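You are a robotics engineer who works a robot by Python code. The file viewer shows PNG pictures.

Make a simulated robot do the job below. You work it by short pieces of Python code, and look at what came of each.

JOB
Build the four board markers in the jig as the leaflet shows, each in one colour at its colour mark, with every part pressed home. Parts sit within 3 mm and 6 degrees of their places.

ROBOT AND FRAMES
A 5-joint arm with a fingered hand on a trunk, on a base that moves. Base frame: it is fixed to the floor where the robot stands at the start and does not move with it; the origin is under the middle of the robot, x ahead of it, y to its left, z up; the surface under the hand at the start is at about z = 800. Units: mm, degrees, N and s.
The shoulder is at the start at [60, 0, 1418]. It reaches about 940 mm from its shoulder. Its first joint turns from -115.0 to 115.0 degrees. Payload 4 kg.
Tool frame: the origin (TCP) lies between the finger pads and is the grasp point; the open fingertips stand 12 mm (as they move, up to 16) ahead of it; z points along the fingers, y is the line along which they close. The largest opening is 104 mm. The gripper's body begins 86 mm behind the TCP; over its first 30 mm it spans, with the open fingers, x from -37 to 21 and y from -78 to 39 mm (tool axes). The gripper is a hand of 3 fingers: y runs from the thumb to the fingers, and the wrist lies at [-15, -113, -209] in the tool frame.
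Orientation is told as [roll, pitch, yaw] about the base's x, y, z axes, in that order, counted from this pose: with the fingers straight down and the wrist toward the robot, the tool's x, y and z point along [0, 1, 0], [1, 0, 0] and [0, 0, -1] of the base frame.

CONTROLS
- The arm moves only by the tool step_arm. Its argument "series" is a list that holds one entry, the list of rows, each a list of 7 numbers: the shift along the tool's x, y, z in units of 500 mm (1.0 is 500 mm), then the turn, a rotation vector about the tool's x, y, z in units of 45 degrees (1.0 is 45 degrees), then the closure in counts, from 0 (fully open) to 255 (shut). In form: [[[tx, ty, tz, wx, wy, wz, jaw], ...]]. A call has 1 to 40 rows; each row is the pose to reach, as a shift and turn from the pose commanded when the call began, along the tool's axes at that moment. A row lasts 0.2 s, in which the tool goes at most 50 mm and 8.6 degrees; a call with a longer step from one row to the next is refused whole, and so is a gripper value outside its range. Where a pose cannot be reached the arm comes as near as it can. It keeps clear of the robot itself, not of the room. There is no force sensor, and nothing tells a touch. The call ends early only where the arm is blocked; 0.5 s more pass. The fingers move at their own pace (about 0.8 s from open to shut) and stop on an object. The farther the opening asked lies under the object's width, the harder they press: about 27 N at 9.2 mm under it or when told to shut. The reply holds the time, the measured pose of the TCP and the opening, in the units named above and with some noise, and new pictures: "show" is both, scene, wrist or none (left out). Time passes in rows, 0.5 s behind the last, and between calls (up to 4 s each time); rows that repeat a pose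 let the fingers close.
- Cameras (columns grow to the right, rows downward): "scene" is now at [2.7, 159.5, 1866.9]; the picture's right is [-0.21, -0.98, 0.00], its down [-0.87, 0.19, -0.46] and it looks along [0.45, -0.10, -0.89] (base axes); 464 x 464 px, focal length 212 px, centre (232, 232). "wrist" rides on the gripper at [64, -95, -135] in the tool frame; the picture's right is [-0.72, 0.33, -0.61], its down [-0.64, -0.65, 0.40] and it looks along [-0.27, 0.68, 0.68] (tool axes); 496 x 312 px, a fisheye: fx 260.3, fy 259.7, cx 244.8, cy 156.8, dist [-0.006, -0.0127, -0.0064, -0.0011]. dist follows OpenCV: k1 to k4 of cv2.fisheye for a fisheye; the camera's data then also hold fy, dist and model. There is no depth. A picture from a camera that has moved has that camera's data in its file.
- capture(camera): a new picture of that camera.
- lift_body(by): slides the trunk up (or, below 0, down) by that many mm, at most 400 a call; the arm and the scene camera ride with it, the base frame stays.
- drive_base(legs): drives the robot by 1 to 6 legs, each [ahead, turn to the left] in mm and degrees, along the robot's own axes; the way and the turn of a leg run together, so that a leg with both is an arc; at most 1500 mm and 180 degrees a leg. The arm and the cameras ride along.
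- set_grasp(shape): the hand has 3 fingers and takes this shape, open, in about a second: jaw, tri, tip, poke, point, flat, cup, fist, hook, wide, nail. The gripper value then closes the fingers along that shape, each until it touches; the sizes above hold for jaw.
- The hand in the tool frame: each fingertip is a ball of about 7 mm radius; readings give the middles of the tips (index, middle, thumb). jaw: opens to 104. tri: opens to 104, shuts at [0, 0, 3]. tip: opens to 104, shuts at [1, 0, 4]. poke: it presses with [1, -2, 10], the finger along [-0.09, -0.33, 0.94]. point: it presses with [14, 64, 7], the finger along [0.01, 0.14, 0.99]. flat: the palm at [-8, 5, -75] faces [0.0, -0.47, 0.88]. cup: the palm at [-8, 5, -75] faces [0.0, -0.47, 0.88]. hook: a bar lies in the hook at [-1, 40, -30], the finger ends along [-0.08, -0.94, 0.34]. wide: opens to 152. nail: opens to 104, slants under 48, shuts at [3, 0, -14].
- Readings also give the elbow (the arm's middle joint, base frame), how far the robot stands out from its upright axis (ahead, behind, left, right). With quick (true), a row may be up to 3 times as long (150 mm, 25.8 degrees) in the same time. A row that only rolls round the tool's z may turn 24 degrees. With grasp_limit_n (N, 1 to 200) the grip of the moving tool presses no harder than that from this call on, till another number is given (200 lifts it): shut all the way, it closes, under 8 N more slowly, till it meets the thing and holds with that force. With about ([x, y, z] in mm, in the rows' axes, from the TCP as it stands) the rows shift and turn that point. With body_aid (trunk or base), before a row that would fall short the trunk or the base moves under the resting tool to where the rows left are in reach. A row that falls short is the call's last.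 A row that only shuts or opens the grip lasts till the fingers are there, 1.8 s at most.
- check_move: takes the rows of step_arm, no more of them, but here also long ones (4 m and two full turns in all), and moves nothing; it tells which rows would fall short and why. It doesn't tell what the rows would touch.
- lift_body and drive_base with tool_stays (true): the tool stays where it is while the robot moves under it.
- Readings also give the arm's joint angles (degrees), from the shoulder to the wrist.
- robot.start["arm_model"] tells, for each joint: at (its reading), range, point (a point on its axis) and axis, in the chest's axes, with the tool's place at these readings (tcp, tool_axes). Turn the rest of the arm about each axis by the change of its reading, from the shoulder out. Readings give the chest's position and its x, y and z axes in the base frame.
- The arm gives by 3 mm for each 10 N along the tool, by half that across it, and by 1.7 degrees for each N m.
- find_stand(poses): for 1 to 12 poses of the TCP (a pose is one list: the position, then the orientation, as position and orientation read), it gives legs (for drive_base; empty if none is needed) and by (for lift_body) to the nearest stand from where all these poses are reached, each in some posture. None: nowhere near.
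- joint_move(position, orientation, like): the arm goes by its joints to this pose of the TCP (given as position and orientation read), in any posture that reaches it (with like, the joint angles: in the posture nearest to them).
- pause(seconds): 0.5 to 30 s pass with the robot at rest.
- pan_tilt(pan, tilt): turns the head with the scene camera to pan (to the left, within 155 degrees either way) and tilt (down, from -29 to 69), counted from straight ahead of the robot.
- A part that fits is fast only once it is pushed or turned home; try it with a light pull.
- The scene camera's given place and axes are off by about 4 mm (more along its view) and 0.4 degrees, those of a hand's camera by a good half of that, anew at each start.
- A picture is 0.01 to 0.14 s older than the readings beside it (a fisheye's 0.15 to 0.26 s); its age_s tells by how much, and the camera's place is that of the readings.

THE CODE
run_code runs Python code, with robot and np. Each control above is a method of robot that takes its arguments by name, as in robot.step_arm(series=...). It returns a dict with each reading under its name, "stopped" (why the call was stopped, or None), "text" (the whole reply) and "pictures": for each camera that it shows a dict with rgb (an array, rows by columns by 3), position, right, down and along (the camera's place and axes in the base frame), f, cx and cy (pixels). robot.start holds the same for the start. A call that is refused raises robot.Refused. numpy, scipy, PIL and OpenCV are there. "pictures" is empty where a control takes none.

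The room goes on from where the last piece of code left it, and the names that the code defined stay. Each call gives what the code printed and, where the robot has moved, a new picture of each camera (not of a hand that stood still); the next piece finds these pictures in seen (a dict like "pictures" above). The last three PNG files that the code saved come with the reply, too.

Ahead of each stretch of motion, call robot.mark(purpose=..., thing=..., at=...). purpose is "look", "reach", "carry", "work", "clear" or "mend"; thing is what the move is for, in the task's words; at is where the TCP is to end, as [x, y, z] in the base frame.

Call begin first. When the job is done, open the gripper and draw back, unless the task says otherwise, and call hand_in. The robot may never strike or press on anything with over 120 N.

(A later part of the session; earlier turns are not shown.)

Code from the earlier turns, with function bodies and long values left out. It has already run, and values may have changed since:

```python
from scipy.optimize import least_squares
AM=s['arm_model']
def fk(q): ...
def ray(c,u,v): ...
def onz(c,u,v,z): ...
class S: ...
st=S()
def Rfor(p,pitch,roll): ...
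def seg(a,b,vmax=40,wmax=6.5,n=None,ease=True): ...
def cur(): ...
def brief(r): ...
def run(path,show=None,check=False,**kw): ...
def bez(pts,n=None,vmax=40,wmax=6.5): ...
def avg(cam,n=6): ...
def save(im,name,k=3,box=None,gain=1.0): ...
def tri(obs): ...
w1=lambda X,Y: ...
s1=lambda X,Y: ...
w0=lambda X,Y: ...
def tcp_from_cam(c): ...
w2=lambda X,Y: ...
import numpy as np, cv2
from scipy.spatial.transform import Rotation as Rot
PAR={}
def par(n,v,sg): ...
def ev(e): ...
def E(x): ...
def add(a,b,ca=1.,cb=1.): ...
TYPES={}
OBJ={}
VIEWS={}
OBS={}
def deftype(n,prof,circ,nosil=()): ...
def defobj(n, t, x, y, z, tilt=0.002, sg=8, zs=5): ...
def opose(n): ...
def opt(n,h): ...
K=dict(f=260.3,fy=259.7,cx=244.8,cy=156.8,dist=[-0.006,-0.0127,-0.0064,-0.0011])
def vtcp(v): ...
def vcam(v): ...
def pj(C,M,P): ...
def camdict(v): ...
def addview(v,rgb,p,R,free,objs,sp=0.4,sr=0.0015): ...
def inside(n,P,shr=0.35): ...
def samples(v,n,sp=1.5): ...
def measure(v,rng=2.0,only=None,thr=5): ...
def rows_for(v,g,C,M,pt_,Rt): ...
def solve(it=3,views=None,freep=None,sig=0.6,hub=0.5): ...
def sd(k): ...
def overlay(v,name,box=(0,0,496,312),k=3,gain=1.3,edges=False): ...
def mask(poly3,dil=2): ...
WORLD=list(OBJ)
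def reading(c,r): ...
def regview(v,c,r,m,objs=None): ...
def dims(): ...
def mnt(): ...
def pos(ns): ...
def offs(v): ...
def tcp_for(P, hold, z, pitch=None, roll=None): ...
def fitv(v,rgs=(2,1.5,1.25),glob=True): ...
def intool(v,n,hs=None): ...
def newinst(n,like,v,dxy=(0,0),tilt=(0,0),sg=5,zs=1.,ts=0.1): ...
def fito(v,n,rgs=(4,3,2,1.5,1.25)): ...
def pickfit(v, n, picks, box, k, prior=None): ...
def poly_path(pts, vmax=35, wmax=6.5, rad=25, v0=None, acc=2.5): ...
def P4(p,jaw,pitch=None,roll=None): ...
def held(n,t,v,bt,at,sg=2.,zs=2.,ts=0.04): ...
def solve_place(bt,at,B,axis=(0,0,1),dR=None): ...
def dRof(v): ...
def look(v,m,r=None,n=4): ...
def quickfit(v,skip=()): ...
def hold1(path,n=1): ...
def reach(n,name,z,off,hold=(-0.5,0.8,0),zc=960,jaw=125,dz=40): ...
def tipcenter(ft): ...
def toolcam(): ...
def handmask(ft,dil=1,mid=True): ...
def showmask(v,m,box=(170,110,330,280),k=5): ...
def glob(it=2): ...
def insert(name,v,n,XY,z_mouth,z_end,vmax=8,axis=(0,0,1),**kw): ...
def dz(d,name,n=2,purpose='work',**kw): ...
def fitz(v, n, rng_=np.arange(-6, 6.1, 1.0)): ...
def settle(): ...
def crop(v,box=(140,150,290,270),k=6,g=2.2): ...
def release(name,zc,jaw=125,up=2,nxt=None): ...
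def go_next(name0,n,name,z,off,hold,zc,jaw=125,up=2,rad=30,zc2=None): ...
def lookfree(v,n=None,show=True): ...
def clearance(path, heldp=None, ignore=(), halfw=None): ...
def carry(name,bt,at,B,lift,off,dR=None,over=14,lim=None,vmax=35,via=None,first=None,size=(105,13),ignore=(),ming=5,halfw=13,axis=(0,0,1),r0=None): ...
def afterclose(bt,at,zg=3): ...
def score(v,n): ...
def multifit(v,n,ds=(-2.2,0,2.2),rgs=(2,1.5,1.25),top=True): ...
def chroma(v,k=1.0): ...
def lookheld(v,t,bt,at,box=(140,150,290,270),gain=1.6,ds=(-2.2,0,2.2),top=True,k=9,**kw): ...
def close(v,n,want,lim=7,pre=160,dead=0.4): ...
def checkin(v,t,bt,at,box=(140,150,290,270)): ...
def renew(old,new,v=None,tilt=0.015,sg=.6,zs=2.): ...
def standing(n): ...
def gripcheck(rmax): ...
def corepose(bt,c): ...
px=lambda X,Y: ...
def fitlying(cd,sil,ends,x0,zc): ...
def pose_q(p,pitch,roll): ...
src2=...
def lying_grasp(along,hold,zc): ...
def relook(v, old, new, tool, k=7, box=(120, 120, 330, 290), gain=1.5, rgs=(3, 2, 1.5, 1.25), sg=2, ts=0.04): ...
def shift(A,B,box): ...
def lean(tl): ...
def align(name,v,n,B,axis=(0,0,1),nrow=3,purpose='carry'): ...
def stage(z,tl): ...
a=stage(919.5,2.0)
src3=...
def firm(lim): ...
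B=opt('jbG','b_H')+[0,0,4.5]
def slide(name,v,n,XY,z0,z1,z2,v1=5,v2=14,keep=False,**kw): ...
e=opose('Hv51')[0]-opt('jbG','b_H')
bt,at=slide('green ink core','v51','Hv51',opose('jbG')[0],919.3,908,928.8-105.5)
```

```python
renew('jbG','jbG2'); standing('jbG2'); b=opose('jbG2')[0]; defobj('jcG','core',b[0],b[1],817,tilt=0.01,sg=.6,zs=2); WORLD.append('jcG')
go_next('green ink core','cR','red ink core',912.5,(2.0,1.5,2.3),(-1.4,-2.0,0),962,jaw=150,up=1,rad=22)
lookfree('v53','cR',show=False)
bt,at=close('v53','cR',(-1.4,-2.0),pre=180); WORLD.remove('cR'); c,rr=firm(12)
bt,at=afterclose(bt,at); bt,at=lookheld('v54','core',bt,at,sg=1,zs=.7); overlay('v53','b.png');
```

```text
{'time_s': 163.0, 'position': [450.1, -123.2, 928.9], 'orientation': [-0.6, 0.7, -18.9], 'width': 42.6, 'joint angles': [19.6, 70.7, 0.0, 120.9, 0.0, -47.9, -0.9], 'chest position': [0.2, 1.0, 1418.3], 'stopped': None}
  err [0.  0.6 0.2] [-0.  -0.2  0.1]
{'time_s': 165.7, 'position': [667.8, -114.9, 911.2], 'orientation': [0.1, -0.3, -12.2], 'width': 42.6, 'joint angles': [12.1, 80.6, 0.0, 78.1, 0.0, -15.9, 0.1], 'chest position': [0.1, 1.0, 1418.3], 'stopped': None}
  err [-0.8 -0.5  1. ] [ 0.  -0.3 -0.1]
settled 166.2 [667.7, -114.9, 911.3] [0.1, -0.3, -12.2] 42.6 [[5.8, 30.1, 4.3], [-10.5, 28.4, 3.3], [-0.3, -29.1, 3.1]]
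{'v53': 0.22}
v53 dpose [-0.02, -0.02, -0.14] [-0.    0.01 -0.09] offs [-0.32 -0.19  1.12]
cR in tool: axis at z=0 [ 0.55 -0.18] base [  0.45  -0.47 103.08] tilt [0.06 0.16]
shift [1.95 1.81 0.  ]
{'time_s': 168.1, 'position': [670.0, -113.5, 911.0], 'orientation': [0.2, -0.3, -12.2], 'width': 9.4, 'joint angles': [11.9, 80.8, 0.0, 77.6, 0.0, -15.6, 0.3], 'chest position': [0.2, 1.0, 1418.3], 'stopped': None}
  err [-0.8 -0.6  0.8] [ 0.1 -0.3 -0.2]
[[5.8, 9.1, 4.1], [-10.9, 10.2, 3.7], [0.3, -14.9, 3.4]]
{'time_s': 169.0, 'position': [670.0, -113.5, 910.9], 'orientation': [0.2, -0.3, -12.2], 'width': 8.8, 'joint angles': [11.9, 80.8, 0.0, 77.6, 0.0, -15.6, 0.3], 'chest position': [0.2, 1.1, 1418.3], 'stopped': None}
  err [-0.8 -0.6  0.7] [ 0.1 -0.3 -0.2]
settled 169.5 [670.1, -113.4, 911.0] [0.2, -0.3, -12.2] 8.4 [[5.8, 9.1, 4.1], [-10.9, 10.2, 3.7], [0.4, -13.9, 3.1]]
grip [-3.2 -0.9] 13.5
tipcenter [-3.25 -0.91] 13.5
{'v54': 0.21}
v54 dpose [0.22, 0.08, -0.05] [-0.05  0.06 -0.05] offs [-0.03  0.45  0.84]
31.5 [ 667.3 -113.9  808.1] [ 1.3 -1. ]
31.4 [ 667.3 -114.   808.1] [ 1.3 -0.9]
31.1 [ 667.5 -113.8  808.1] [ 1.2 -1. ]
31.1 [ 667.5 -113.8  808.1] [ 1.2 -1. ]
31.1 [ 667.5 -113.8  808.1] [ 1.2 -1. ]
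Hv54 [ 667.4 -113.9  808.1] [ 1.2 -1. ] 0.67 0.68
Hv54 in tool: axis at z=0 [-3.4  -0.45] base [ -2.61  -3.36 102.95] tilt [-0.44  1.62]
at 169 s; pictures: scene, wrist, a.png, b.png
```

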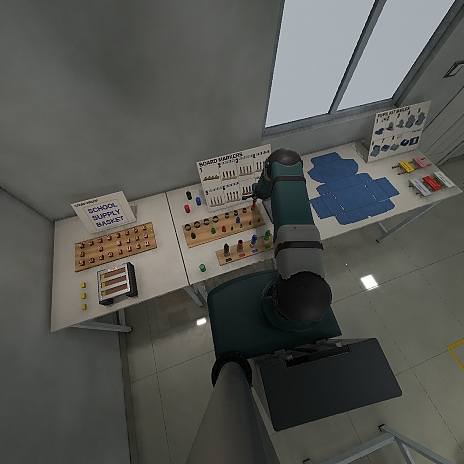

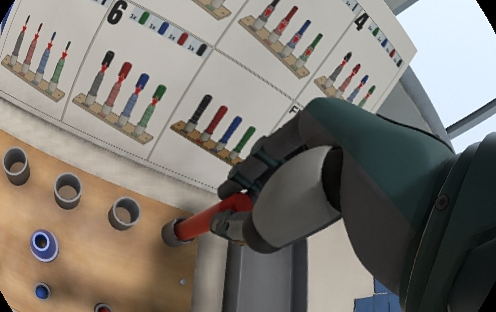

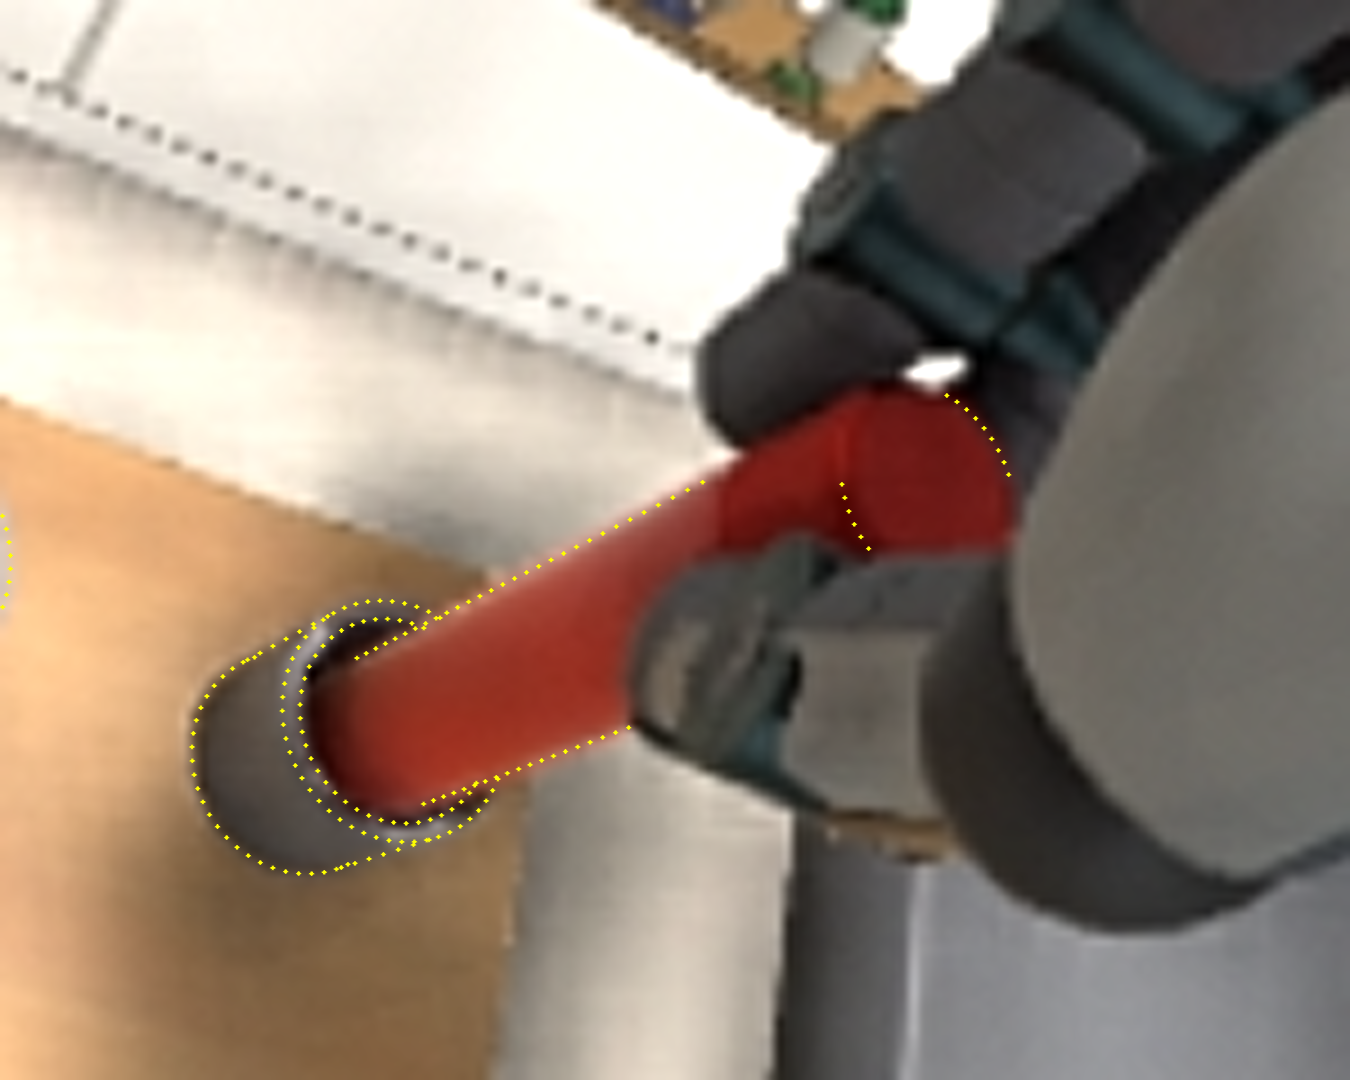

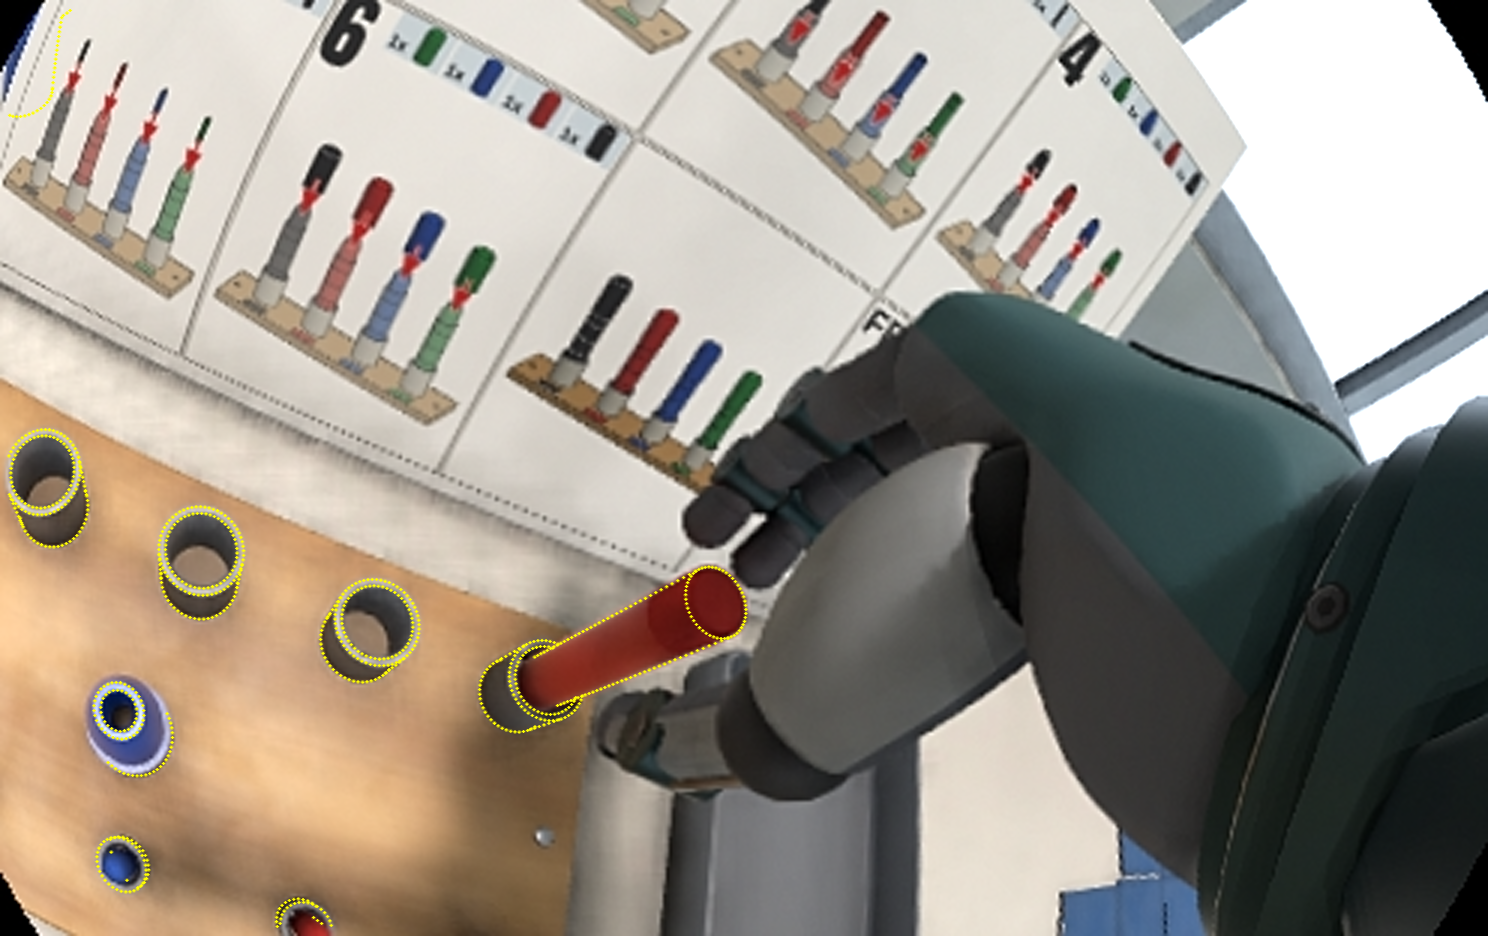

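```python
VIEWS['v54']['skip'].add(('Hv54',None)); measure('v54',1.25)
B=opt('jbR','b_H')+[0,0,5]
carry('red ink core',bt,at,B,85,(0,0,0.3),over=18,size=(112,8.2),ignore=['hcR'],halfw=8,via=(520,-10,1046),ming=2)
settle(); print(tipcenter(st.last['fingertips'])); bt,at=lookheld('v55','core',bt,at,box=(125,170,275,280),zs=1.); print(opt('jbR','b_H'))
fito('v55',['jcK','jcB3','jcG','jbK2','jbB3','jbG2'],(2,1.5,1.25)); overlay('v55','b.png');
```

```text
gaps [(('jbR', 'part'), (4.7, [427.0, 27.0, 1025.0])), (('hcG', 'part'), (34.8, [671.0, -113.0, 938.0])), (('jcB3', 'part'), (50.2, [466.0, 12.0, 1044.0])), (('jbB3', 'part'), (50.4, [466.0, 12.0, 1044.0]))]
{'time_s': 173.0, 'position': [427.8, 28.0, 1027.8], 'orientation': [-0.3, -1.6, 2.4], 'width': 0.2, 'joint angles': [-2.1, 54.3, 0.0, 139.6, 0.0, -52.7, -0.4], 'chest position': [-0.0, 1.1, 1418.3], 'stopped': None}
  err [0.8 0.6 2.4] [ 0.1  0.  -0. ]
settled 173.5 [428.1, 28.0, 1027.8] [-0.3, -1.6, 2.4] 0.2 [[7.1, 1.4, 4.2], [-10.2, 1.1, 2.5], [0.4, -5.4, 2.1]]
(array([-1.58479201,  3.25633919]), np.float64(8.880968832874633))
{'v55': 0.26}
v55 dpose [-0.59, -0.42, -0.46] [-0.03 -0.02 -0.05] offs [0.7  1.38 1.55]
14.3 [426.6  28.  924.1] [ 0.8 -1. ]
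13.9 [426.6  28.4 924.2] [ 0.7 -1.3]
13.5 [426.   27.6 924.1] [ 1.3 -0.7]
12.7 [423.5  26.5 924.2] [ 2.5 -0.3]
12.1 [427.9  26.5 924.3] [ 0.1 -0.1]
Hv55 [426.3  28.  924.1] [ 1. -1.] 0.57 0.33
Hv55 in tool: axis at z=0 [-2.6   0.45] base [ -0.37  -4.36 102.76] tilt [-1.24  2.68]
[426.65258822  23.98573889 917.67835895]
jcK [417.8  98.1 817.5] [-0.1  0. ] 0.55 0.53
jcB3 [436.1 -49.8 816.8] [ 0.5 -0.2] 0.56 0.56
jcG [ 445.8 -124.5  816.4] [-0.2 -0.2] 0.54 0.57
jbK2 [417.9  98.1 812.6] [0. 0.] 0.18 0.13
jbB3 [437.2 -50.3 812.6] [ 0. -0.] 0.19 0.21
jbG2 [ 445.6 -124.8  812.6] [-0. -0.] 0.21 0.29
at 173 s; pictures: scene, wrist, a.png, b.png
```

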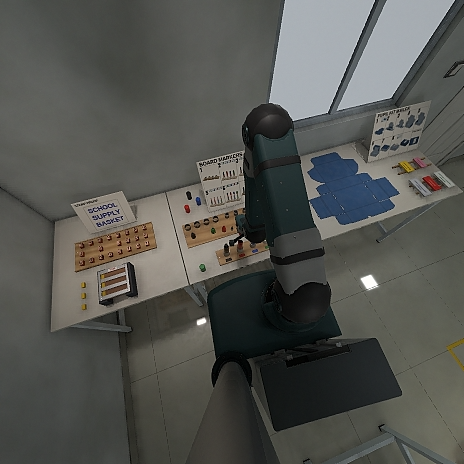

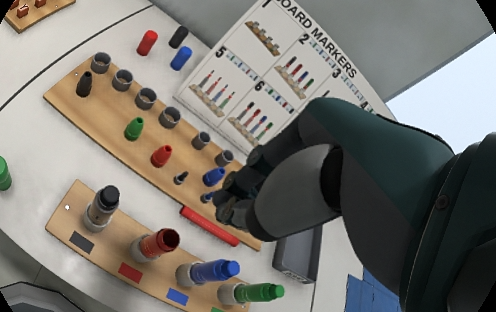

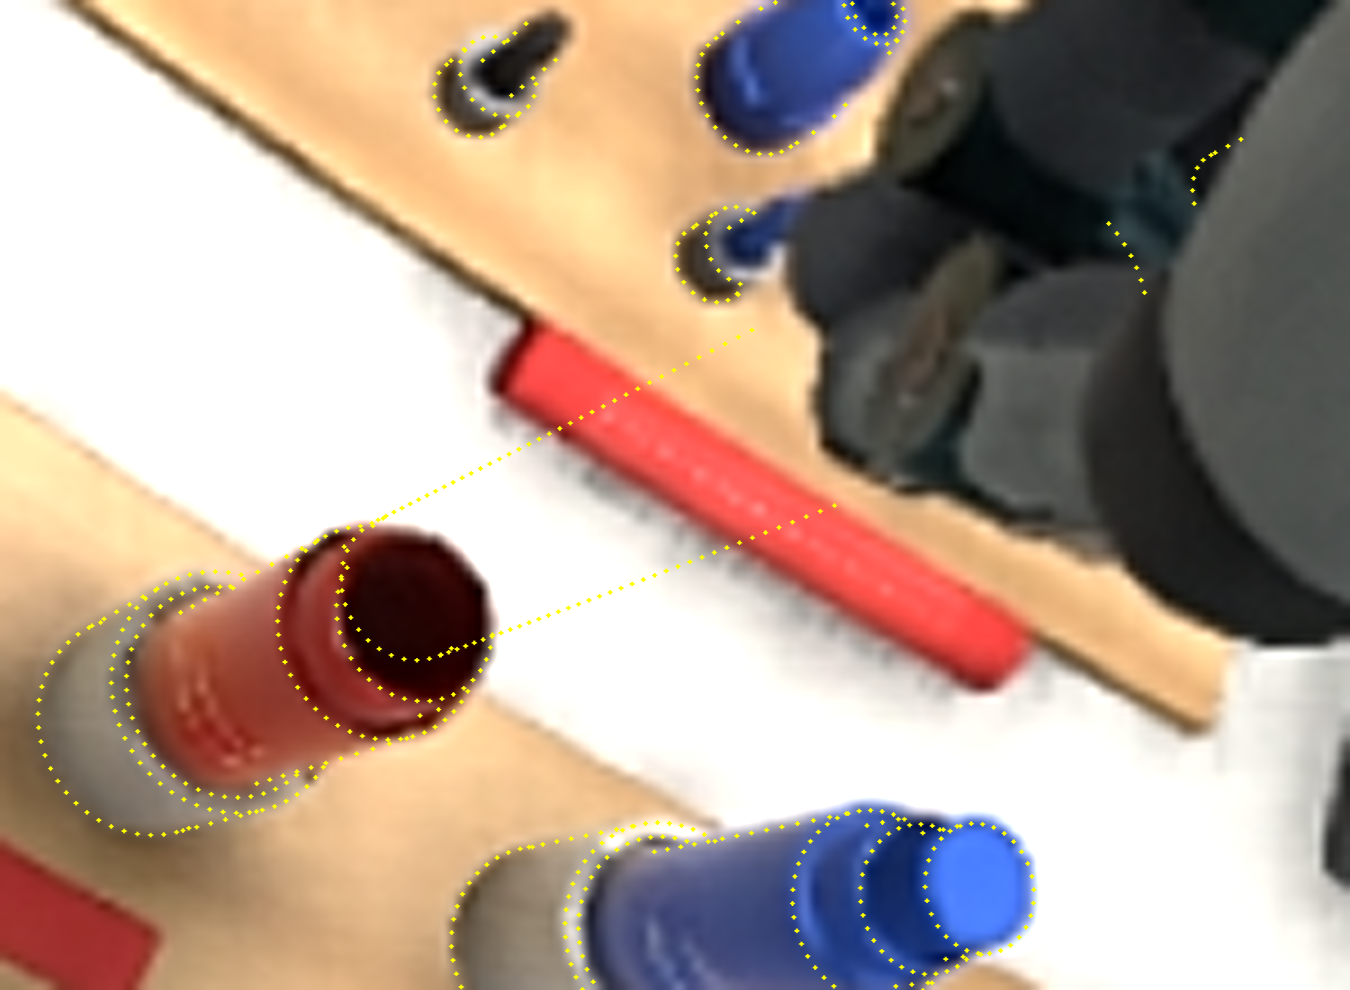

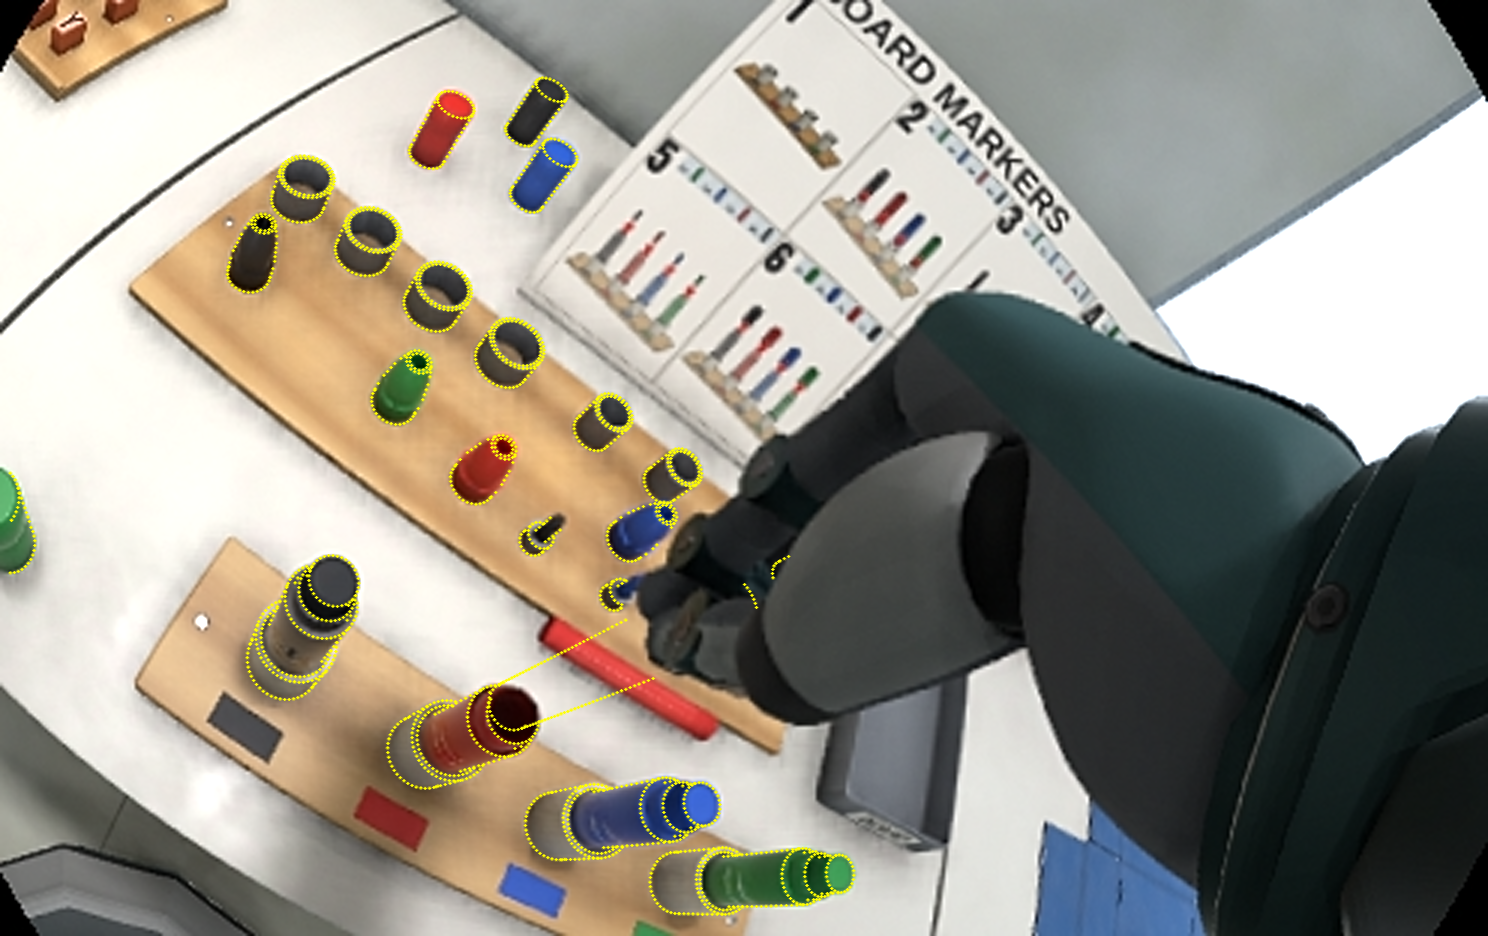

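```python
VIEWS['v55']['objs'].remove('Hv55'); quickfit('v55')
cd=camdict('v55'); px=lambda X,Y:(125+X/9,170+Y/9); zt=PAR['zt']; print(zt,PAR['zb'],PAR['zj'])
x=fitlying(cd,[px(*p) for p in [(560,328),(700,418),(850,515),(1000,615),(520,400),(650,485),(800,582),(950,678)]],[(px(505,355),-1),(px(1012,675),1)],[535,-50,-1.45],zt+8.2)
LC=np.array([x[0],x[1],zt+8.2]); LA=np.array([np.cos(x[2]),np.sin(x[2]),0]); print(LC.round(1),np.degrees(x[2]).round(1),(LC-56*LA).round(1),(LC+56*LA).round(1))
def deflying(n,b,a,sg=2,ts=0.02):
    defobj(n,'core',b[0],b[1],'zt',tilt=ts,sg=sg); OBJ[n]['z']={'zt':1.,None:8.1}; OBJ[n]['R0']=np.stack([np.cross([0,0,1.],a),[0,0,1.],a],1); par(n+'.ty',0,1e-4)
deflying('rL',LC-56.1*LA,LA); VIEWS['v55']['objs'].append('rL'); fito('v55','rL',(2,1.5,1.25)); print(opose('rL')[:2])
print('board edge',onz(cd,*px(70,0),PAR['zb']).round(1),onz(cd,*px(520,308),PAR['zb']).round(1),onz(cd,*px(1210,722),PAR['zb']).round(1),'jig edge',onz(cd,*px(0,395),PAR['zj']).round(1),onz(cd,*px(700,815),PAR['zj']).round(1))
ch0=st.chest.copy()
for ob in (7,13,19):
    dd=np.array([-np.cos(np.radians(ob)),0,np.sin(np.radians(ob))])
    for sh in ((0,0,0),(0,0,55),(-40,0,0),(-40,0,55),(-70,0,0),(-70,0,55),(-100,0,0)):
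        st.chest=ch0+sh; p,pi,ro=solve_place(dd*103,-dd,[426.6,24,921]); print(ob,sh,round(pi),pose_q(p,pi,ro)[0][[1,3,5,6]].round())
st.chest=ch0
```

```text
{'v55': 0.22}
v55 dpose [-0.66, -0.44, -0.44] [-0.03 -0.01 -0.06] offs [0.63 1.37 1.57]
800.4524607458673 808.2454221255782 812.5642100499318
[-1.2  -0.44 -0.13 -0.8  -0.66 -0.85 -0.74 -0.23  0.36  0.42]
[530.4 -50.  808.7] -84.1 [524.6   5.7 808.7] [ 536.2 -105.7  808.7]
rL [523.1   6.  808.6] [  7.  -56.9] 0.23 0.24
(array([523.05073827,   6.00484045, 808.55246075]), array([ 1.21657200e-01, -9.92572177e-01, -2.85841683e-08]))
board edge [518.4 103.5 808.2] [531.3   9.5 808.2] [ 554.7 -156.   808.2] jig edge [454.6  71.5 812.6] [472.  -63.1 812.6]
7 (0, 0, 0) 96 [  99.  122. -125.   86.]
7 (0, 0, 55) 96 [ 107.  111. -122.   86.]
7 (-40, 0, 0) 96 [  95.  119. -118.   86.]
7 (-40, 0, 55) 96 [ 103.  108. -116.   86.]
7 (-70, 0, 0) 96 [  93.  116. -113.   86.]
7 (-70, 0, 55) 96 [ 101.  105. -111.   86.]
7 (-100, 0, 0) 96 [  91.  113. -108.   86.]
13 (0, 0, 0) 100 [  95.  126. -120.   82.]
13 (0, 0, 55) 100 [ 103.  115. -118.   82.]
13 (-40, 0, 0) 100 [  91.  122. -114.   82.]
13 (-40, 0, 55) 100 [ 100.  112. -112.   82.]
13 (-70, 0, 0) 100 [  89.  120. -108.   82.]
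13 (-70, 0, 55) 100 [  98.  109. -107.   82.]
13 (-100, 0, 0) 100 [  87.  116. -103.   82.]
19 (0, 0, 0) 105 [  91.  129. -116.   78.]
19 (0, 0, 55) 105 [ 100.  119. -114.   78.]
19 (-40, 0, 0) 105 [  88.  126. -108.   78.]
19 (-40, 0, 55) 105 [  96.  116. -107.   78.]
19 (-70, 0, 0) 105 [  85.  123. -103.   78.]
19 (-70, 0, 55) 105 [  94.  113. -102.   78.]
19 (-100, 0, 0) 105 [ 84. 120. -98.  78.]
at 173 s; pictures: none, as the robot has not moved
```

```python
import inspect
S=avg('scene',6); save(S['rgb'],'a.png',2.2)
W=avg('wrist',4); save(W['rgb'],'b.png',2.5,gain=1.2)
print(st.last['text'])
print(WORLD); pos(WORLD)
```

```text
time_s: 173.5
position: [428.1, 28.0, 1027.8]
orientation: [-0.3, -1.6, 2.4]
width: 0.2
shape: jaw
fingertips: [[7.1, 1.4, 4.2], [-10.2, 1.1, 2.5], [0.4, -5.4, 2.1]]
joint angles: [-2.1, 54.3, 0.0, 139.6, 0.0, -52.6, -0.4]
elbow: [355.6, 11.3, 1587.3]
trunk travel left (down, up): [-931.0, 59.0]
robot x, y, heading: [4.6, 2.5, -0.2]
stands out: [471.0, 286.0, 326.0, 326.0]
chest position: [0.1, 1.1, 1418.3]
chest axes: [[1.0, 0.0, 0.0], [0.0, 1.0, -0.0001], [0.0, 0.0001, 1.0]]
head pan, tilt: [-12.2, 62.6]
['hbR', 'hbG', 'hbK', 'hbB', 'hcB', 'hcK', 'hcG', 'hcR', 'kK', 'kG', 'kR', 'kB', 'nK', 'hnK', 'nB', 'hnB', 'nR', 'hnR', 'nG', 'hnG', 'pR', 'pB', 'pK', 'pG', 'sK', 'sR', 'sB', 'sG', 'jbB3', 'jbK2', 'jbG2', 'jbR', 'jcB3', 'jcK', 'jcG']
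hbR [618.7 282.7 808.2] [ 0. -0.] 0.0 0.0
hbG [625.5 228.1 808.2] [0. 0.] 0.0 0.0
hbK [632.4 173.6 808.2] [ 0. -0.] 0.0 0.0
hbB [639.2 119.1 808.2] [ 0. -0.] 0.0 0.0
hcB [647.9  49.7 808.2] [0. 0.] 0.0 0.0
hcK [654.7  -4.9 808.2] [0. 0.] 0.0 0.0
hcG [661.7 -59.4 808.2] [ 0. -0.] 0.0 0.0
hcR [ 668.6 -114.   808.2] [ 0. -0.] 0.0 0.0
kK [557.3 258.2 808.2] [ 0. -0.] 0.0 0.0
kG [564.5 144.9 808.2] [ 0. -0.] 0.0 0.0
kR [562.   84.2 808.2] [ 0. -0.] 0.0 0.0
kB [602.6  -5.4 808.2] [ 0. -0.] 0.0 0.0
nK [558.2  38.3 808.2] [-0.   0.1] 0.0 0.0
hnK [558.5  38.4 808.2] [ 0. -0.] 0.0 0.0
nB [565.2 -16.1 808.2] [-0.  -0.1] 0.0 0.0
hnB [565.2 -16.  808.2] [0. 0.] 0.0 0.0
nR [572.  -70.5 808.2] [ 0.  -0.1] 0.0 0.0
hnR [572.  -70.5 808.2] [0. 0.] 0.0 0.0
nG [ 578.8 -124.9  808.2] [-0. -0.] 0.0 0.0
hnG [ 578.8 -125.   808.2] [0. 0.] 0.0 0.0
pR [738.1 270.  800.5] [ 0. -0.] 0.0 0.0
pB [779.4 198.6 800.5] [ 0. -0.] 0.0 0.0
pK [834.1 248.7 800.5] [-0. -0.] 0.0 0.0
pG [361.9 233.6 800.5] [-0. -0.] 0.0 0.0
sK [417.6  98.4 812.6] [ 0. -0.] 0.0 0.0
sR [426.9  24.2 812.6] [-0. -0.] 0.0 0.0
sB [436.3 -50.  812.6] [-0. -0.] 0.0 0.0
sG [ 445.6 -124.3  812.6] [0. 0.] 0.0 0.0
jbB3 [437.2 -50.3 812.6] [ 0. -0.] 0.0 0.0
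jbK2 [417.9  98.1 812.6] [0. 0.] 0.0 0.0
jbG2 [ 445.6 -124.8  812.6] [-0. -0.] 0.0 0.0
jbR [426.6  24.  812.6] [ 0.1 -0. ] 0.0 0.0
jcB3 [436.1 -49.8 816.8] [ 0.5 -0.2] 0.0 0.0
jcK [417.8  98.1 817.5] [-0.1  0. ] 0.0 0.0
jcG [ 445.8 -124.5  816.4] [-0.2 -0.2] 0.0 0.0
at 173 s; pictures: a.png, b.png
```

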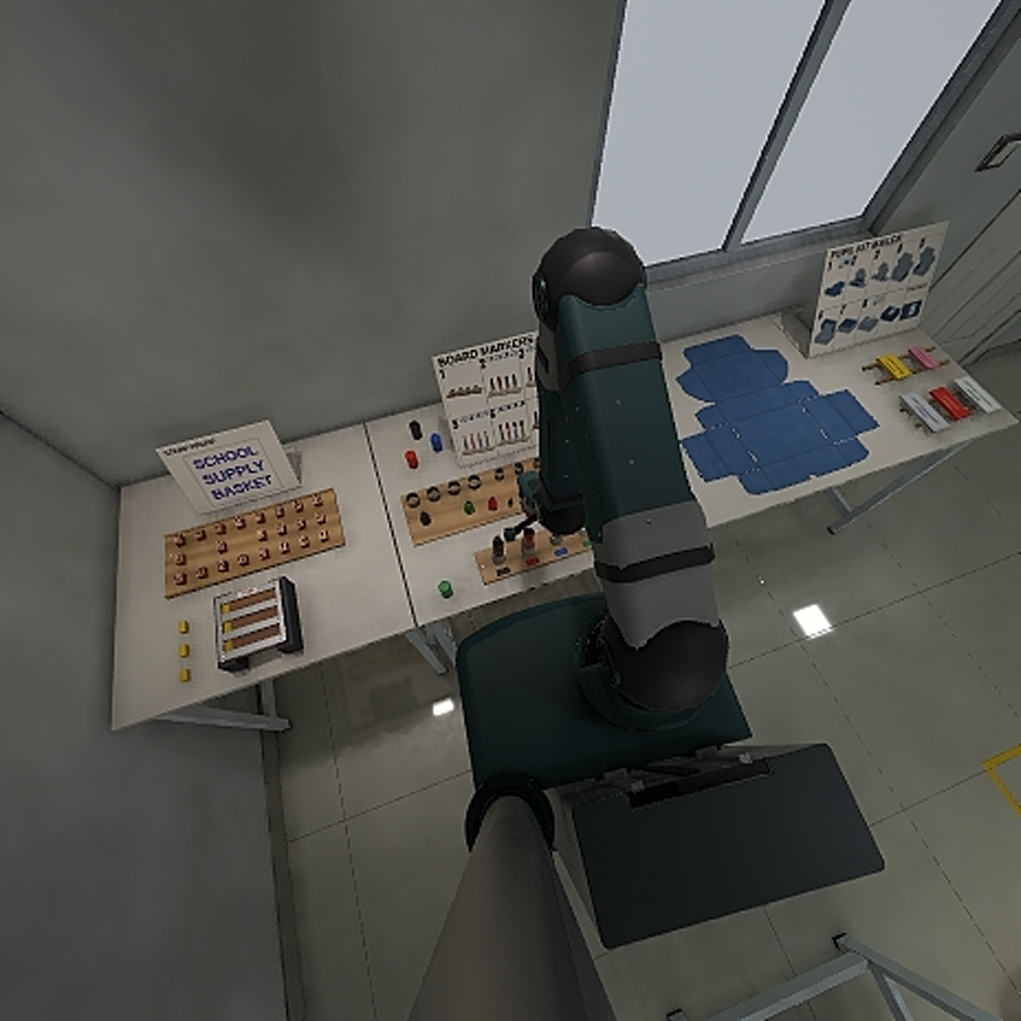

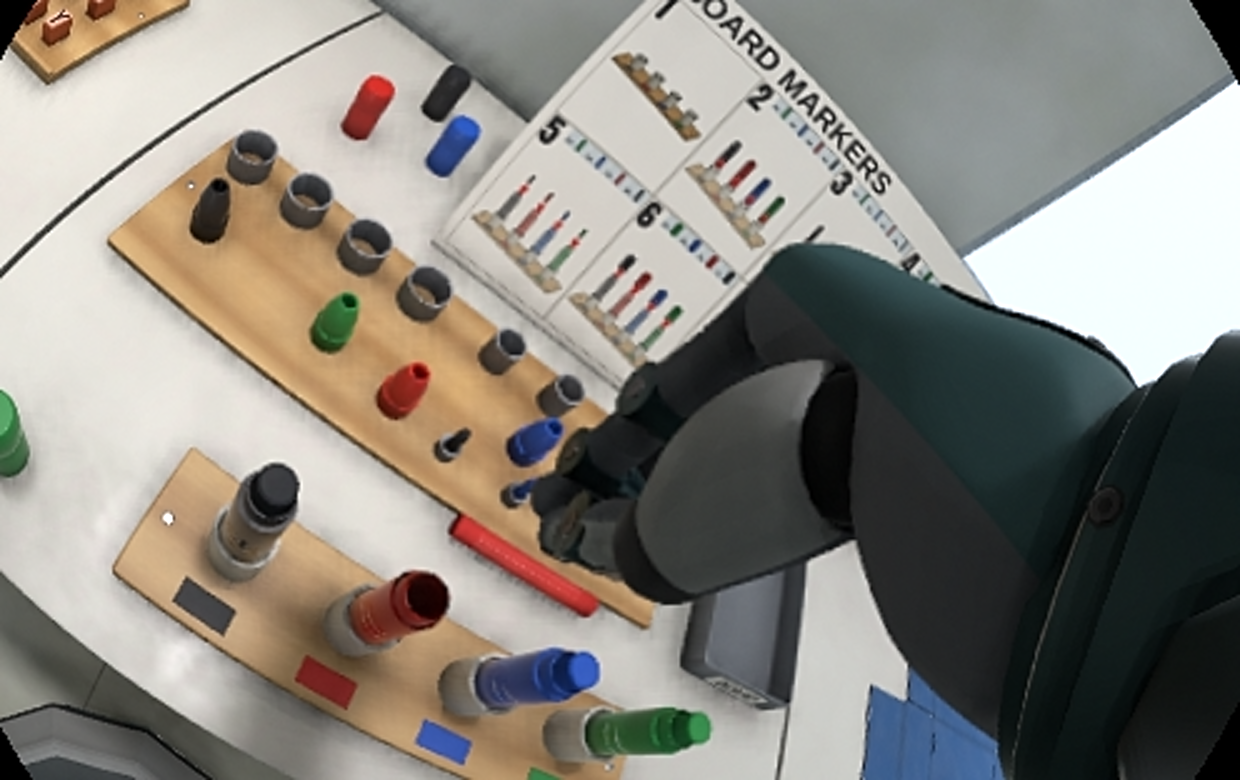

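```python
print(AM['range'],AM['point'],AM['axis'],AM['tcp'],AM['at'])
C,M=toolcam(); print(C)
cd=dict(position=C,right=M[:,0],down=M[:,1],along=M[:,2],f=K['f'],fy=K['fy'],cx=K['cx'],cy=K['cy'],dist=K['dist'],model='fisheye')
for X,Y in [(560,562),(600,572),(635,595),(660,603),(700,592),(780,567),(850,540),(870,600),(920,670),(960,708),(1000,735),(1003,778)]:
    d=ray(cd,X/2.5,Y/2.5); print((X,Y),[ (C+d*(x0-C[0])/d[0]).round(0).tolist() for x0 in (10,0,-10,-25)])
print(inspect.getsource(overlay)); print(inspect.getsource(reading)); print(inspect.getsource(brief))
b,a,_,_=opose('rL'); print(b,a)
```

```text
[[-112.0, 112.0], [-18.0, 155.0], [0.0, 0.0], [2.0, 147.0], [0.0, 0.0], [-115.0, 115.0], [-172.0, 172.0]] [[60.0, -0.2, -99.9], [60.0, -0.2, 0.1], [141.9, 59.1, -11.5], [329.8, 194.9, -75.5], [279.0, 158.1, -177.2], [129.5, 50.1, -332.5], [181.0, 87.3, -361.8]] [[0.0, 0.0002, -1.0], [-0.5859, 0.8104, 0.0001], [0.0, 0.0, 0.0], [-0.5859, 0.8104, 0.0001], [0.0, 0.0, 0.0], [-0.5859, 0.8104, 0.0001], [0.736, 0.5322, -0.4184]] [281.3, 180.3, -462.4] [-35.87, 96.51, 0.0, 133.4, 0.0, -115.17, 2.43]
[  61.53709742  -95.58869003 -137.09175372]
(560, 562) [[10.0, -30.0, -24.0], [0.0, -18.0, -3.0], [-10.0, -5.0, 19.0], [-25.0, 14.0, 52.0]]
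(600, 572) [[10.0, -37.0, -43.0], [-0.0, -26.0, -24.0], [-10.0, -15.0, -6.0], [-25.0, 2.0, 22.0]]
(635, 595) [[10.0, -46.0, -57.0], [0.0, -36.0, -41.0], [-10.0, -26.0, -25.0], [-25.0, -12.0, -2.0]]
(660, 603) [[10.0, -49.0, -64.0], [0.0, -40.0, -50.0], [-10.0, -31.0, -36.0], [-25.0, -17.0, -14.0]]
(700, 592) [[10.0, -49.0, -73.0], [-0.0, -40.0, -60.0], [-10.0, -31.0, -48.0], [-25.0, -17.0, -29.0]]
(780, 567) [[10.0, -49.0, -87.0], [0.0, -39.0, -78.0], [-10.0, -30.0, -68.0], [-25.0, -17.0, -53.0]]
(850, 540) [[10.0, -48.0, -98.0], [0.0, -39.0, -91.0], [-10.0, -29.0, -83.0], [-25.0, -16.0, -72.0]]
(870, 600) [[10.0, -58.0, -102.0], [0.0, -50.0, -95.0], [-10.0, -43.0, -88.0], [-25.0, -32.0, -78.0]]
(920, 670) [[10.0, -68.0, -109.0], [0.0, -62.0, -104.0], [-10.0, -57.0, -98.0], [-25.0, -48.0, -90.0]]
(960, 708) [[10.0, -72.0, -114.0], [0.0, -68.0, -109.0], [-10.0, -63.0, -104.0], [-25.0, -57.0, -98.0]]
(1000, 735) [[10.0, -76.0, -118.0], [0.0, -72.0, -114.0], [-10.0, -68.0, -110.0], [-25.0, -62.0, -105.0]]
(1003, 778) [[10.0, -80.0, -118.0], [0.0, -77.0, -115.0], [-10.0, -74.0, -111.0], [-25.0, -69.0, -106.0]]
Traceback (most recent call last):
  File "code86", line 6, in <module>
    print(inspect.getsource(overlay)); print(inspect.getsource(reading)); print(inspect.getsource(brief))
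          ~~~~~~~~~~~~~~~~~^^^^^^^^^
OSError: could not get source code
at 173 s; pictures: none, as the robot has not moved
```

```python
robot.mark(purpose='mend',thing='red ink core',at=[524,-4,816])
r=robot.set_grasp(shape='tip'); st.last=r; st.jaw=0; print(r['text'])
W=avg('wrist',4); save(W['rgb'],'b.png',2.5,gain=1.3)
```

```text
time_s: 174.4
position: [428.1, 28.0, 1027.8]
orientation: [-0.3, -1.6, 2.4]
width: 92.3
shape: tip
fingertips: [[1.2, 52.8, 4.7], [-8.5, -5.0, -45.5], [-1.6, -55.4, 3.1]]
joint angles: [-2.1, 54.3, 0.0, 139.6, 0.0, -52.6, -0.4]
elbow: [355.6, 11.3, 1587.3]
trunk travel left (down, up): [-931.0, 59.0]
robot x, y, heading: [4.6, 2.5, -0.2]
stands out: [489.0, 286.0, 326.0, 326.0]
chest position: [0.1, 1.1, 1418.3]
chest axes: [[1.0, 0.0, 0.0], [0.0, 1.0, -0.0001], [0.0, 0.0001, 1.0]]
head pan, tilt: [-12.2, 62.6]
at 175 s; pictures: scene, wrist, b.png
```

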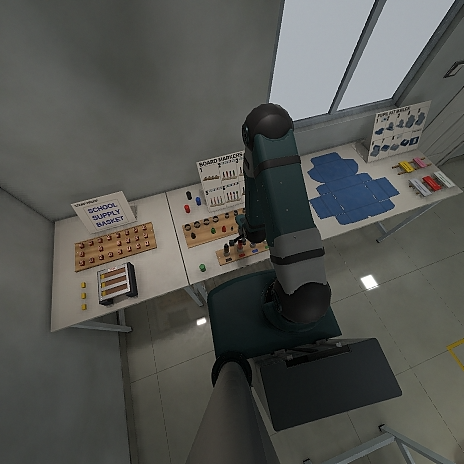

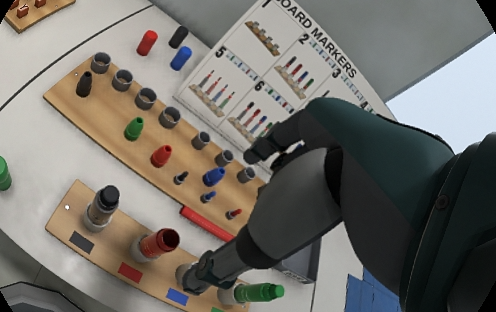

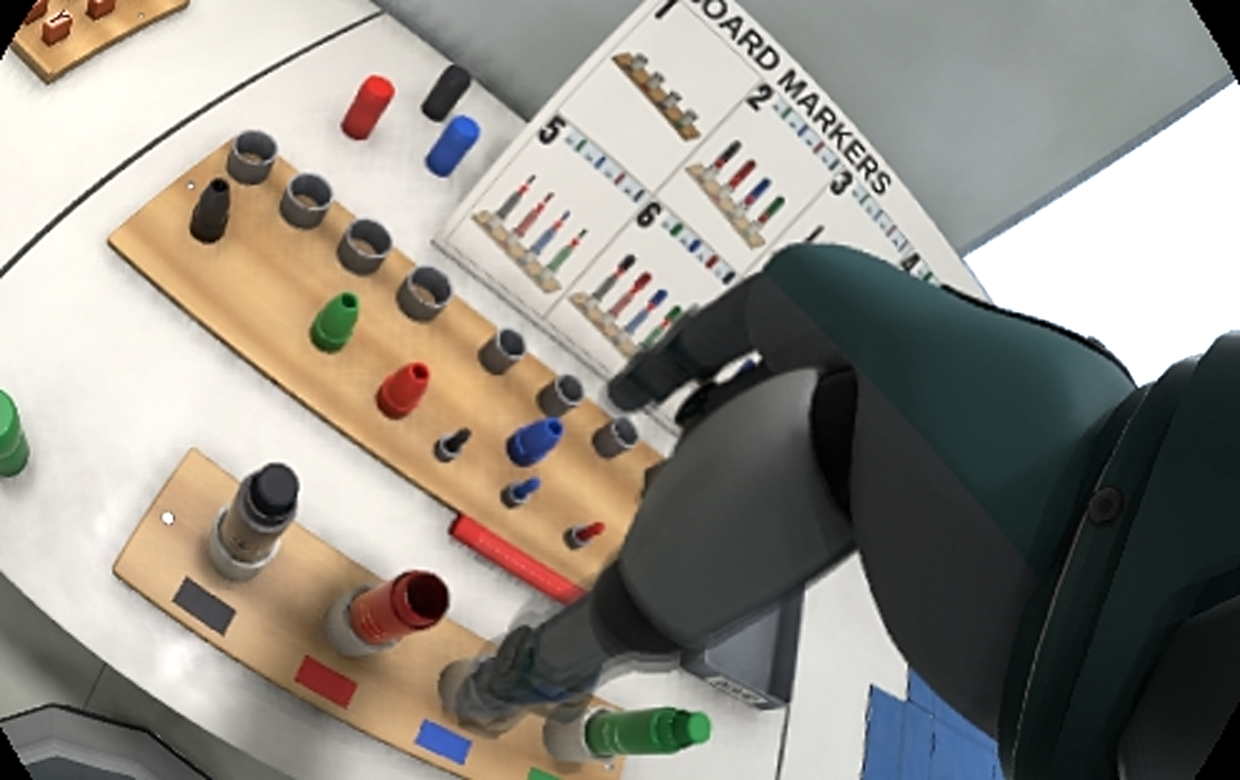

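```python
SHAPE='tip'
def handpts(h):
    Sx=[]
    for x in ((1,) if SHAPE=='tip' else (6,-11)): Sx+=[(x,h,3,7.5),(x,h+9,-15,9.5),(x,h*.6+24,-38,10.5),(x,36,-70,12)]
    if SHAPE=='tip': Sx+=[(-9,-5,-45.5,8),(-10,15,-42,10),(-11,32,-52,11)]
    Sx+=[(0,-h,3,7.5),(0,-h-7,-15,9.5),(0,-h*.7-14,-35,11),(0,-h*.5-18,-55,15),(-3,-h*.2-20,-78,20),(-8,-15,-100,30),(-10,-38,-116,31),(-11,-50,-128,33),(-13,-68,-150,36),(64,-95,-135,22),(40,-85,-140,14)]
    return Sx
def clearance(path,heldp=None,ignore=(),halfw=None,start=None,k=4):
    worst={}
    prev=start or cur(); dense=[]
    for b in path:
        for t in (.5,1): dense.append((prev[0]*(1-t)+b[0]*t,prev[1]*(1-t)+b[1]*t,prev[2]*(1-t)+b[2]*t,b[3]))
        prev=b
    for p,pi,ro,j in dense:
        R=Rfor(p,pi,ro)[0]; h=(halfw or 52*(1-j/255))+7
        Sx=handpts(h); tags=['hand%d'%i for i in range(len(Sx))]
        if heldp is not None:
            bt,at,L,rr=heldp
            for s_ in np.linspace(0,L,8): Sx.append((*(np.array(bt)+np.array(at)*s_),-rr)); tags.append('part')
        Sx=np.array(Sx,float); P=p+Sx[:,:3]@R.T
        for n in WORLD:
            if n in ignore: continue
            b=opose(n)[0]; pr=TYPES[OBJ[n]['t']]['prof']; d=np.full(len(P),1e9)
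            for (r0,z0),(r1,z1) in zip(pr[:-1],pr[1:]):
                r_=max(ev(r0),ev(r1)); top=b[2]+ev(z1)
                if ev(z1)-ev(z0)<.5: continue
                dr=np.linalg.norm(P[:,:2]-b[:2],axis=1)-r_; dzz=P[:,2]-top
                d=np.minimum(d,np.where(Sx[:,3]>0,np.hypot(np.maximum(dr,0),np.maximum(dzz,0))-Sx[:,3],np.hypot(np.maximum(dr+Sx[:,3],0),np.maximum(dzz,0))))
            i=d.argmin(); kk=(n,tags[i][:4])
            if d[i]<worst.get(kk,(1e9,))[0]: worst[kk]=(round(float(d[i]),1),tags[i],p.round().tolist())
    out=sorted(worst.items(),key=lambda kv:kv[1][0])[:k]; print('gaps',[(a[0],)+b for a,b in out]); return out[0][1][0]
def lying_pose(P,a,hold=(0,0,0),ytilt=0):
    def f(x):
        q=[x[0],x[1],0,x[2],0,x[3]-x[1]-x[2],x[4]]; p,R,_=fk(q); return np.r_[p+st.chest+R@np.array(hold,float)-P,300*R[:,1]@a,300*(R[2,1]-np.sin(np.radians(ytilt)))]
    x=least_squares(f,[-5,92,100,140,-10]).x; q=[x[0],x[1],0,x[2],0,x[3]-x[1]-x[2],x[4]]; return fk(q)[0]+st.chest,x[3],x[4]
L0=np.array([523.1,6.0,808.6]); a0=np.array([0.122,-0.993,0]); a0/=np.linalg.norm(a0); Rr=L0+112*a0
for yaw in (0,6,9,12,15,18):
    a=Rot.from_euler('z',yaw,degrees=True).apply(a0); P=Rr-a*(112-11)-np.array([2,0,0])*(yaw>0)
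    P[2]=808.4 if yaw else 816.5
    p,pi,ro=lying_pose(P,a,(0.5,0,4)); R,q,e=Rfor(p,pi,ro)
    at=R.T@a; bt=R.T@(P-11*a-p)
    pp=solve_place(bt+112*at,-at,[426.6,24,921]); 
    print(yaw,P.round(1),p.round(1),round(pi,1),round(ro,1),'axis in tool',at.round(2),'place',pp[0].round(),np.round(pp[1:],1),Rfor(*pp)[1].round())
    clearance([(p,pi,ro,200)],start=(p,pi,ro,200))
```

```text
0 [524.4  -4.9 816.5] [524.4  -5.  820.5] 142.5 -11.0 axis in tool [-0.99  0.    0.12] place [ 423.   22. 1022.] [95.3 86. ] [   2.   99.    0.  121.    0. -125.   86.]
gaps [('nB', 8.7, 'hand1', [524.0, -5.0, 821.0]), ('jcK', 11.0, 'hand16', [524.0, -5.0, 821.0]), ('hnB', 11.7, 'hand0', [524.0, -5.0, 821.0]), ('jbK2', 16.9, 'hand16', [524.0, -5.0, 821.0])]
6 [512.   -6.8 808.4] [512.   -6.5 812.4] 141.6 -18.1 axis in tool [-0.98  0.    0.19] place [ 423.   22. 1022.] [98.9 83.2] [   3.   97.    0.  124.    0. -122.   83.]
gaps [('jbR', 6.9, 'hand14', [512.0, -6.0, 812.0]), ('jcB3', 11.7, 'hand14', [512.0, -6.0, 812.0]), ('jcK', 13.4, 'hand16', [512.0, -6.0, 812.0]), ('jbB3', 13.5, 'hand14', [512.0, -6.0, 812.0])]
9 [506.9  -8.1 808.4] [506.8  -7.6 812.4] 140.9 -21.8 axis in tool [-0.97 -0.    0.23] place [ 423.   22. 1022.] [100.8  81.8] [   3.   95.    0.  126.    0. -121.   82.]
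gaps [('jbR', 1.9, 'hand14', [507.0, -8.0, 812.0]), ('jcB3', 10.0, 'hand14', [507.0, -8.0, 812.0]), ('jbB3', 11.9, 'hand14', [507.0, -8.0, 812.0]), ('jbK2', 19.2, 'hand16', [507.0, -8.0, 812.0])]
12 [501.9  -9.7 808.4] [501.7  -9.1 812.4] 140.1 -25.5 axis in tool [-0.96 -0.    0.28] place [ 423.   22. 1023.] [102.7  80.2] [   3.   94.    0.  127.    0. -119.   80.]
gaps [('jbR', -2.8, 'hand14', [502.0, -9.0, 812.0]), ('jcB3', 8.8, 'hand14', [502.0, -9.0, 812.0]), ('jbB3', 10.7, 'hand14', [502.0, -9.0, 812.0]), ('sR', 22.4, 'hand10', [502.0, -9.0, 812.0])]
15 [496.9 -11.5 808.4] [496.6 -10.8 812.3] 139.2 -29.3 axis in tool [-0.95 -0.    0.32] place [ 423.   22. 1023.] [104.8  78.5] [   3.   92.    0.  129.    0. -116.   79.]
gaps [('jbR', -7.0, 'hand14', [497.0, -11.0, 812.0]), ('jcB3', 8.3, 'hand14', [497.0, -11.0, 812.0]), ('jbB3', 10.0, 'hand14', [497.0, -11.0, 812.0]), ('sR', 17.9, 'hand10', [497.0, -11.0, 812.0])]
18 [492.1 -13.6 808.4] [491.6 -12.7 812.3] 138.0 -33.2 axis in tool [-0.93  0.    0.37] place [ 423.   22. 1023.] [107.   76.7] [   3.   90.    0.  131.    0. -114.   77.]
gaps [('jbR', -12.6, 'hand13', [492.0, -13.0, 812.0]), ('jcB3', 8.7, 'hand14', [492.0, -13.0, 812.0]), ('jbB3', 10.2, 'hand14', [492.0, -13.0, 812.0]), ('sR', 13.9, 'hand10', [492.0, -13.0, 812.0])]
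at 175 s; pictures: none, as the robot has not moved
```

```python
c=robot.capture(camera='wrist'); print(c.keys()); print(c['text']); print(st.last.keys())
for X,Y in [(838,938),(675,1012),(980,1015)]: print(onz(S,X/2.2,Y/2.2,0).round(), onz(S,X/2.2,Y/2.2,150).round())
for X,Y in [(565,795),(610,945),(883,865),(828,745),(460,650),(750,740)]: print('robot',onz(S,X/2.2,Y/2.2,300).round())
ch0=st.chest.copy()
for back in (60,80,100):
    st.chest=ch0-[back,0,0]
    for yaw in (3,6):
        a=Rot.from_euler('z',yaw,degrees=True).apply(a0); P=Rr-a*(112-11)-np.array([4,0,0]); P[2]=808.4
        p,pi,ro=lying_pose(P,a,(0.5,0,4)); R,q,e=Rfor(p,pi,ro); at=R.T@a; bt=R.T@(P-11*a-p); pp=solve_place(bt+112*at,-at,[426.6,24,921])
        print(back,yaw,q.round(),Rfor(*pp)[1].round())
st.chest=ch0
```

```text
dict_keys(['stopped', 'text', 'taken', 'pictures'])
taken
dict_keys(['stopped', 'text', 'time_s', 'position', 'orientation', 'width', 'shape', 'fingertips', 'joint angles', 'elbow', 'trunk travel left (down, up)', 'robot x, y, heading', 'stands out', 'chest position', 'chest axes', 'head pan, tilt', 'pictures'])
[-706. -714.    0.] [-649. -643.  150.]
[-755. -165.    0.] [-694. -139.  150.]
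[ -948. -1026.     0.] [-871. -930.  150.]
robot [-140.   29.  300.]
robot [-481.    4.  300.]
robot [-481. -773.  300.]
robot [-183. -778.  300.]
robot [326. 259. 300.]
robot [-121. -554.  300.]
60 3 [  1.  91.   0.  85.   0. -34. -14.] [   2.   93.    0.  118.    0. -114.   85.]
60 6 [  1.  91.   0.  86.   0. -36. -18.] [   2.   92.    0.  119.    0. -112.   83.]
80 3 [  1.  92.   0.  81.   0. -31. -14.] [   2.   92.    0.  116.    0. -111.   85.]
80 6 [  1.  92.   0.  82.   0. -32. -18.] [   2.   90.    0.  117.    0. -109.   83.]
100 3 [  1.  93.   0.  76.   0. -27. -14.] [   2.   91.    0.  114.    0. -107.   85.]
100 6 [  1.  93.   0.  78.   0. -29. -18.] [   2.   89.    0.  115.    0. -106.   83.]
at 175 s; pictures: none, as the robot has not moved
```

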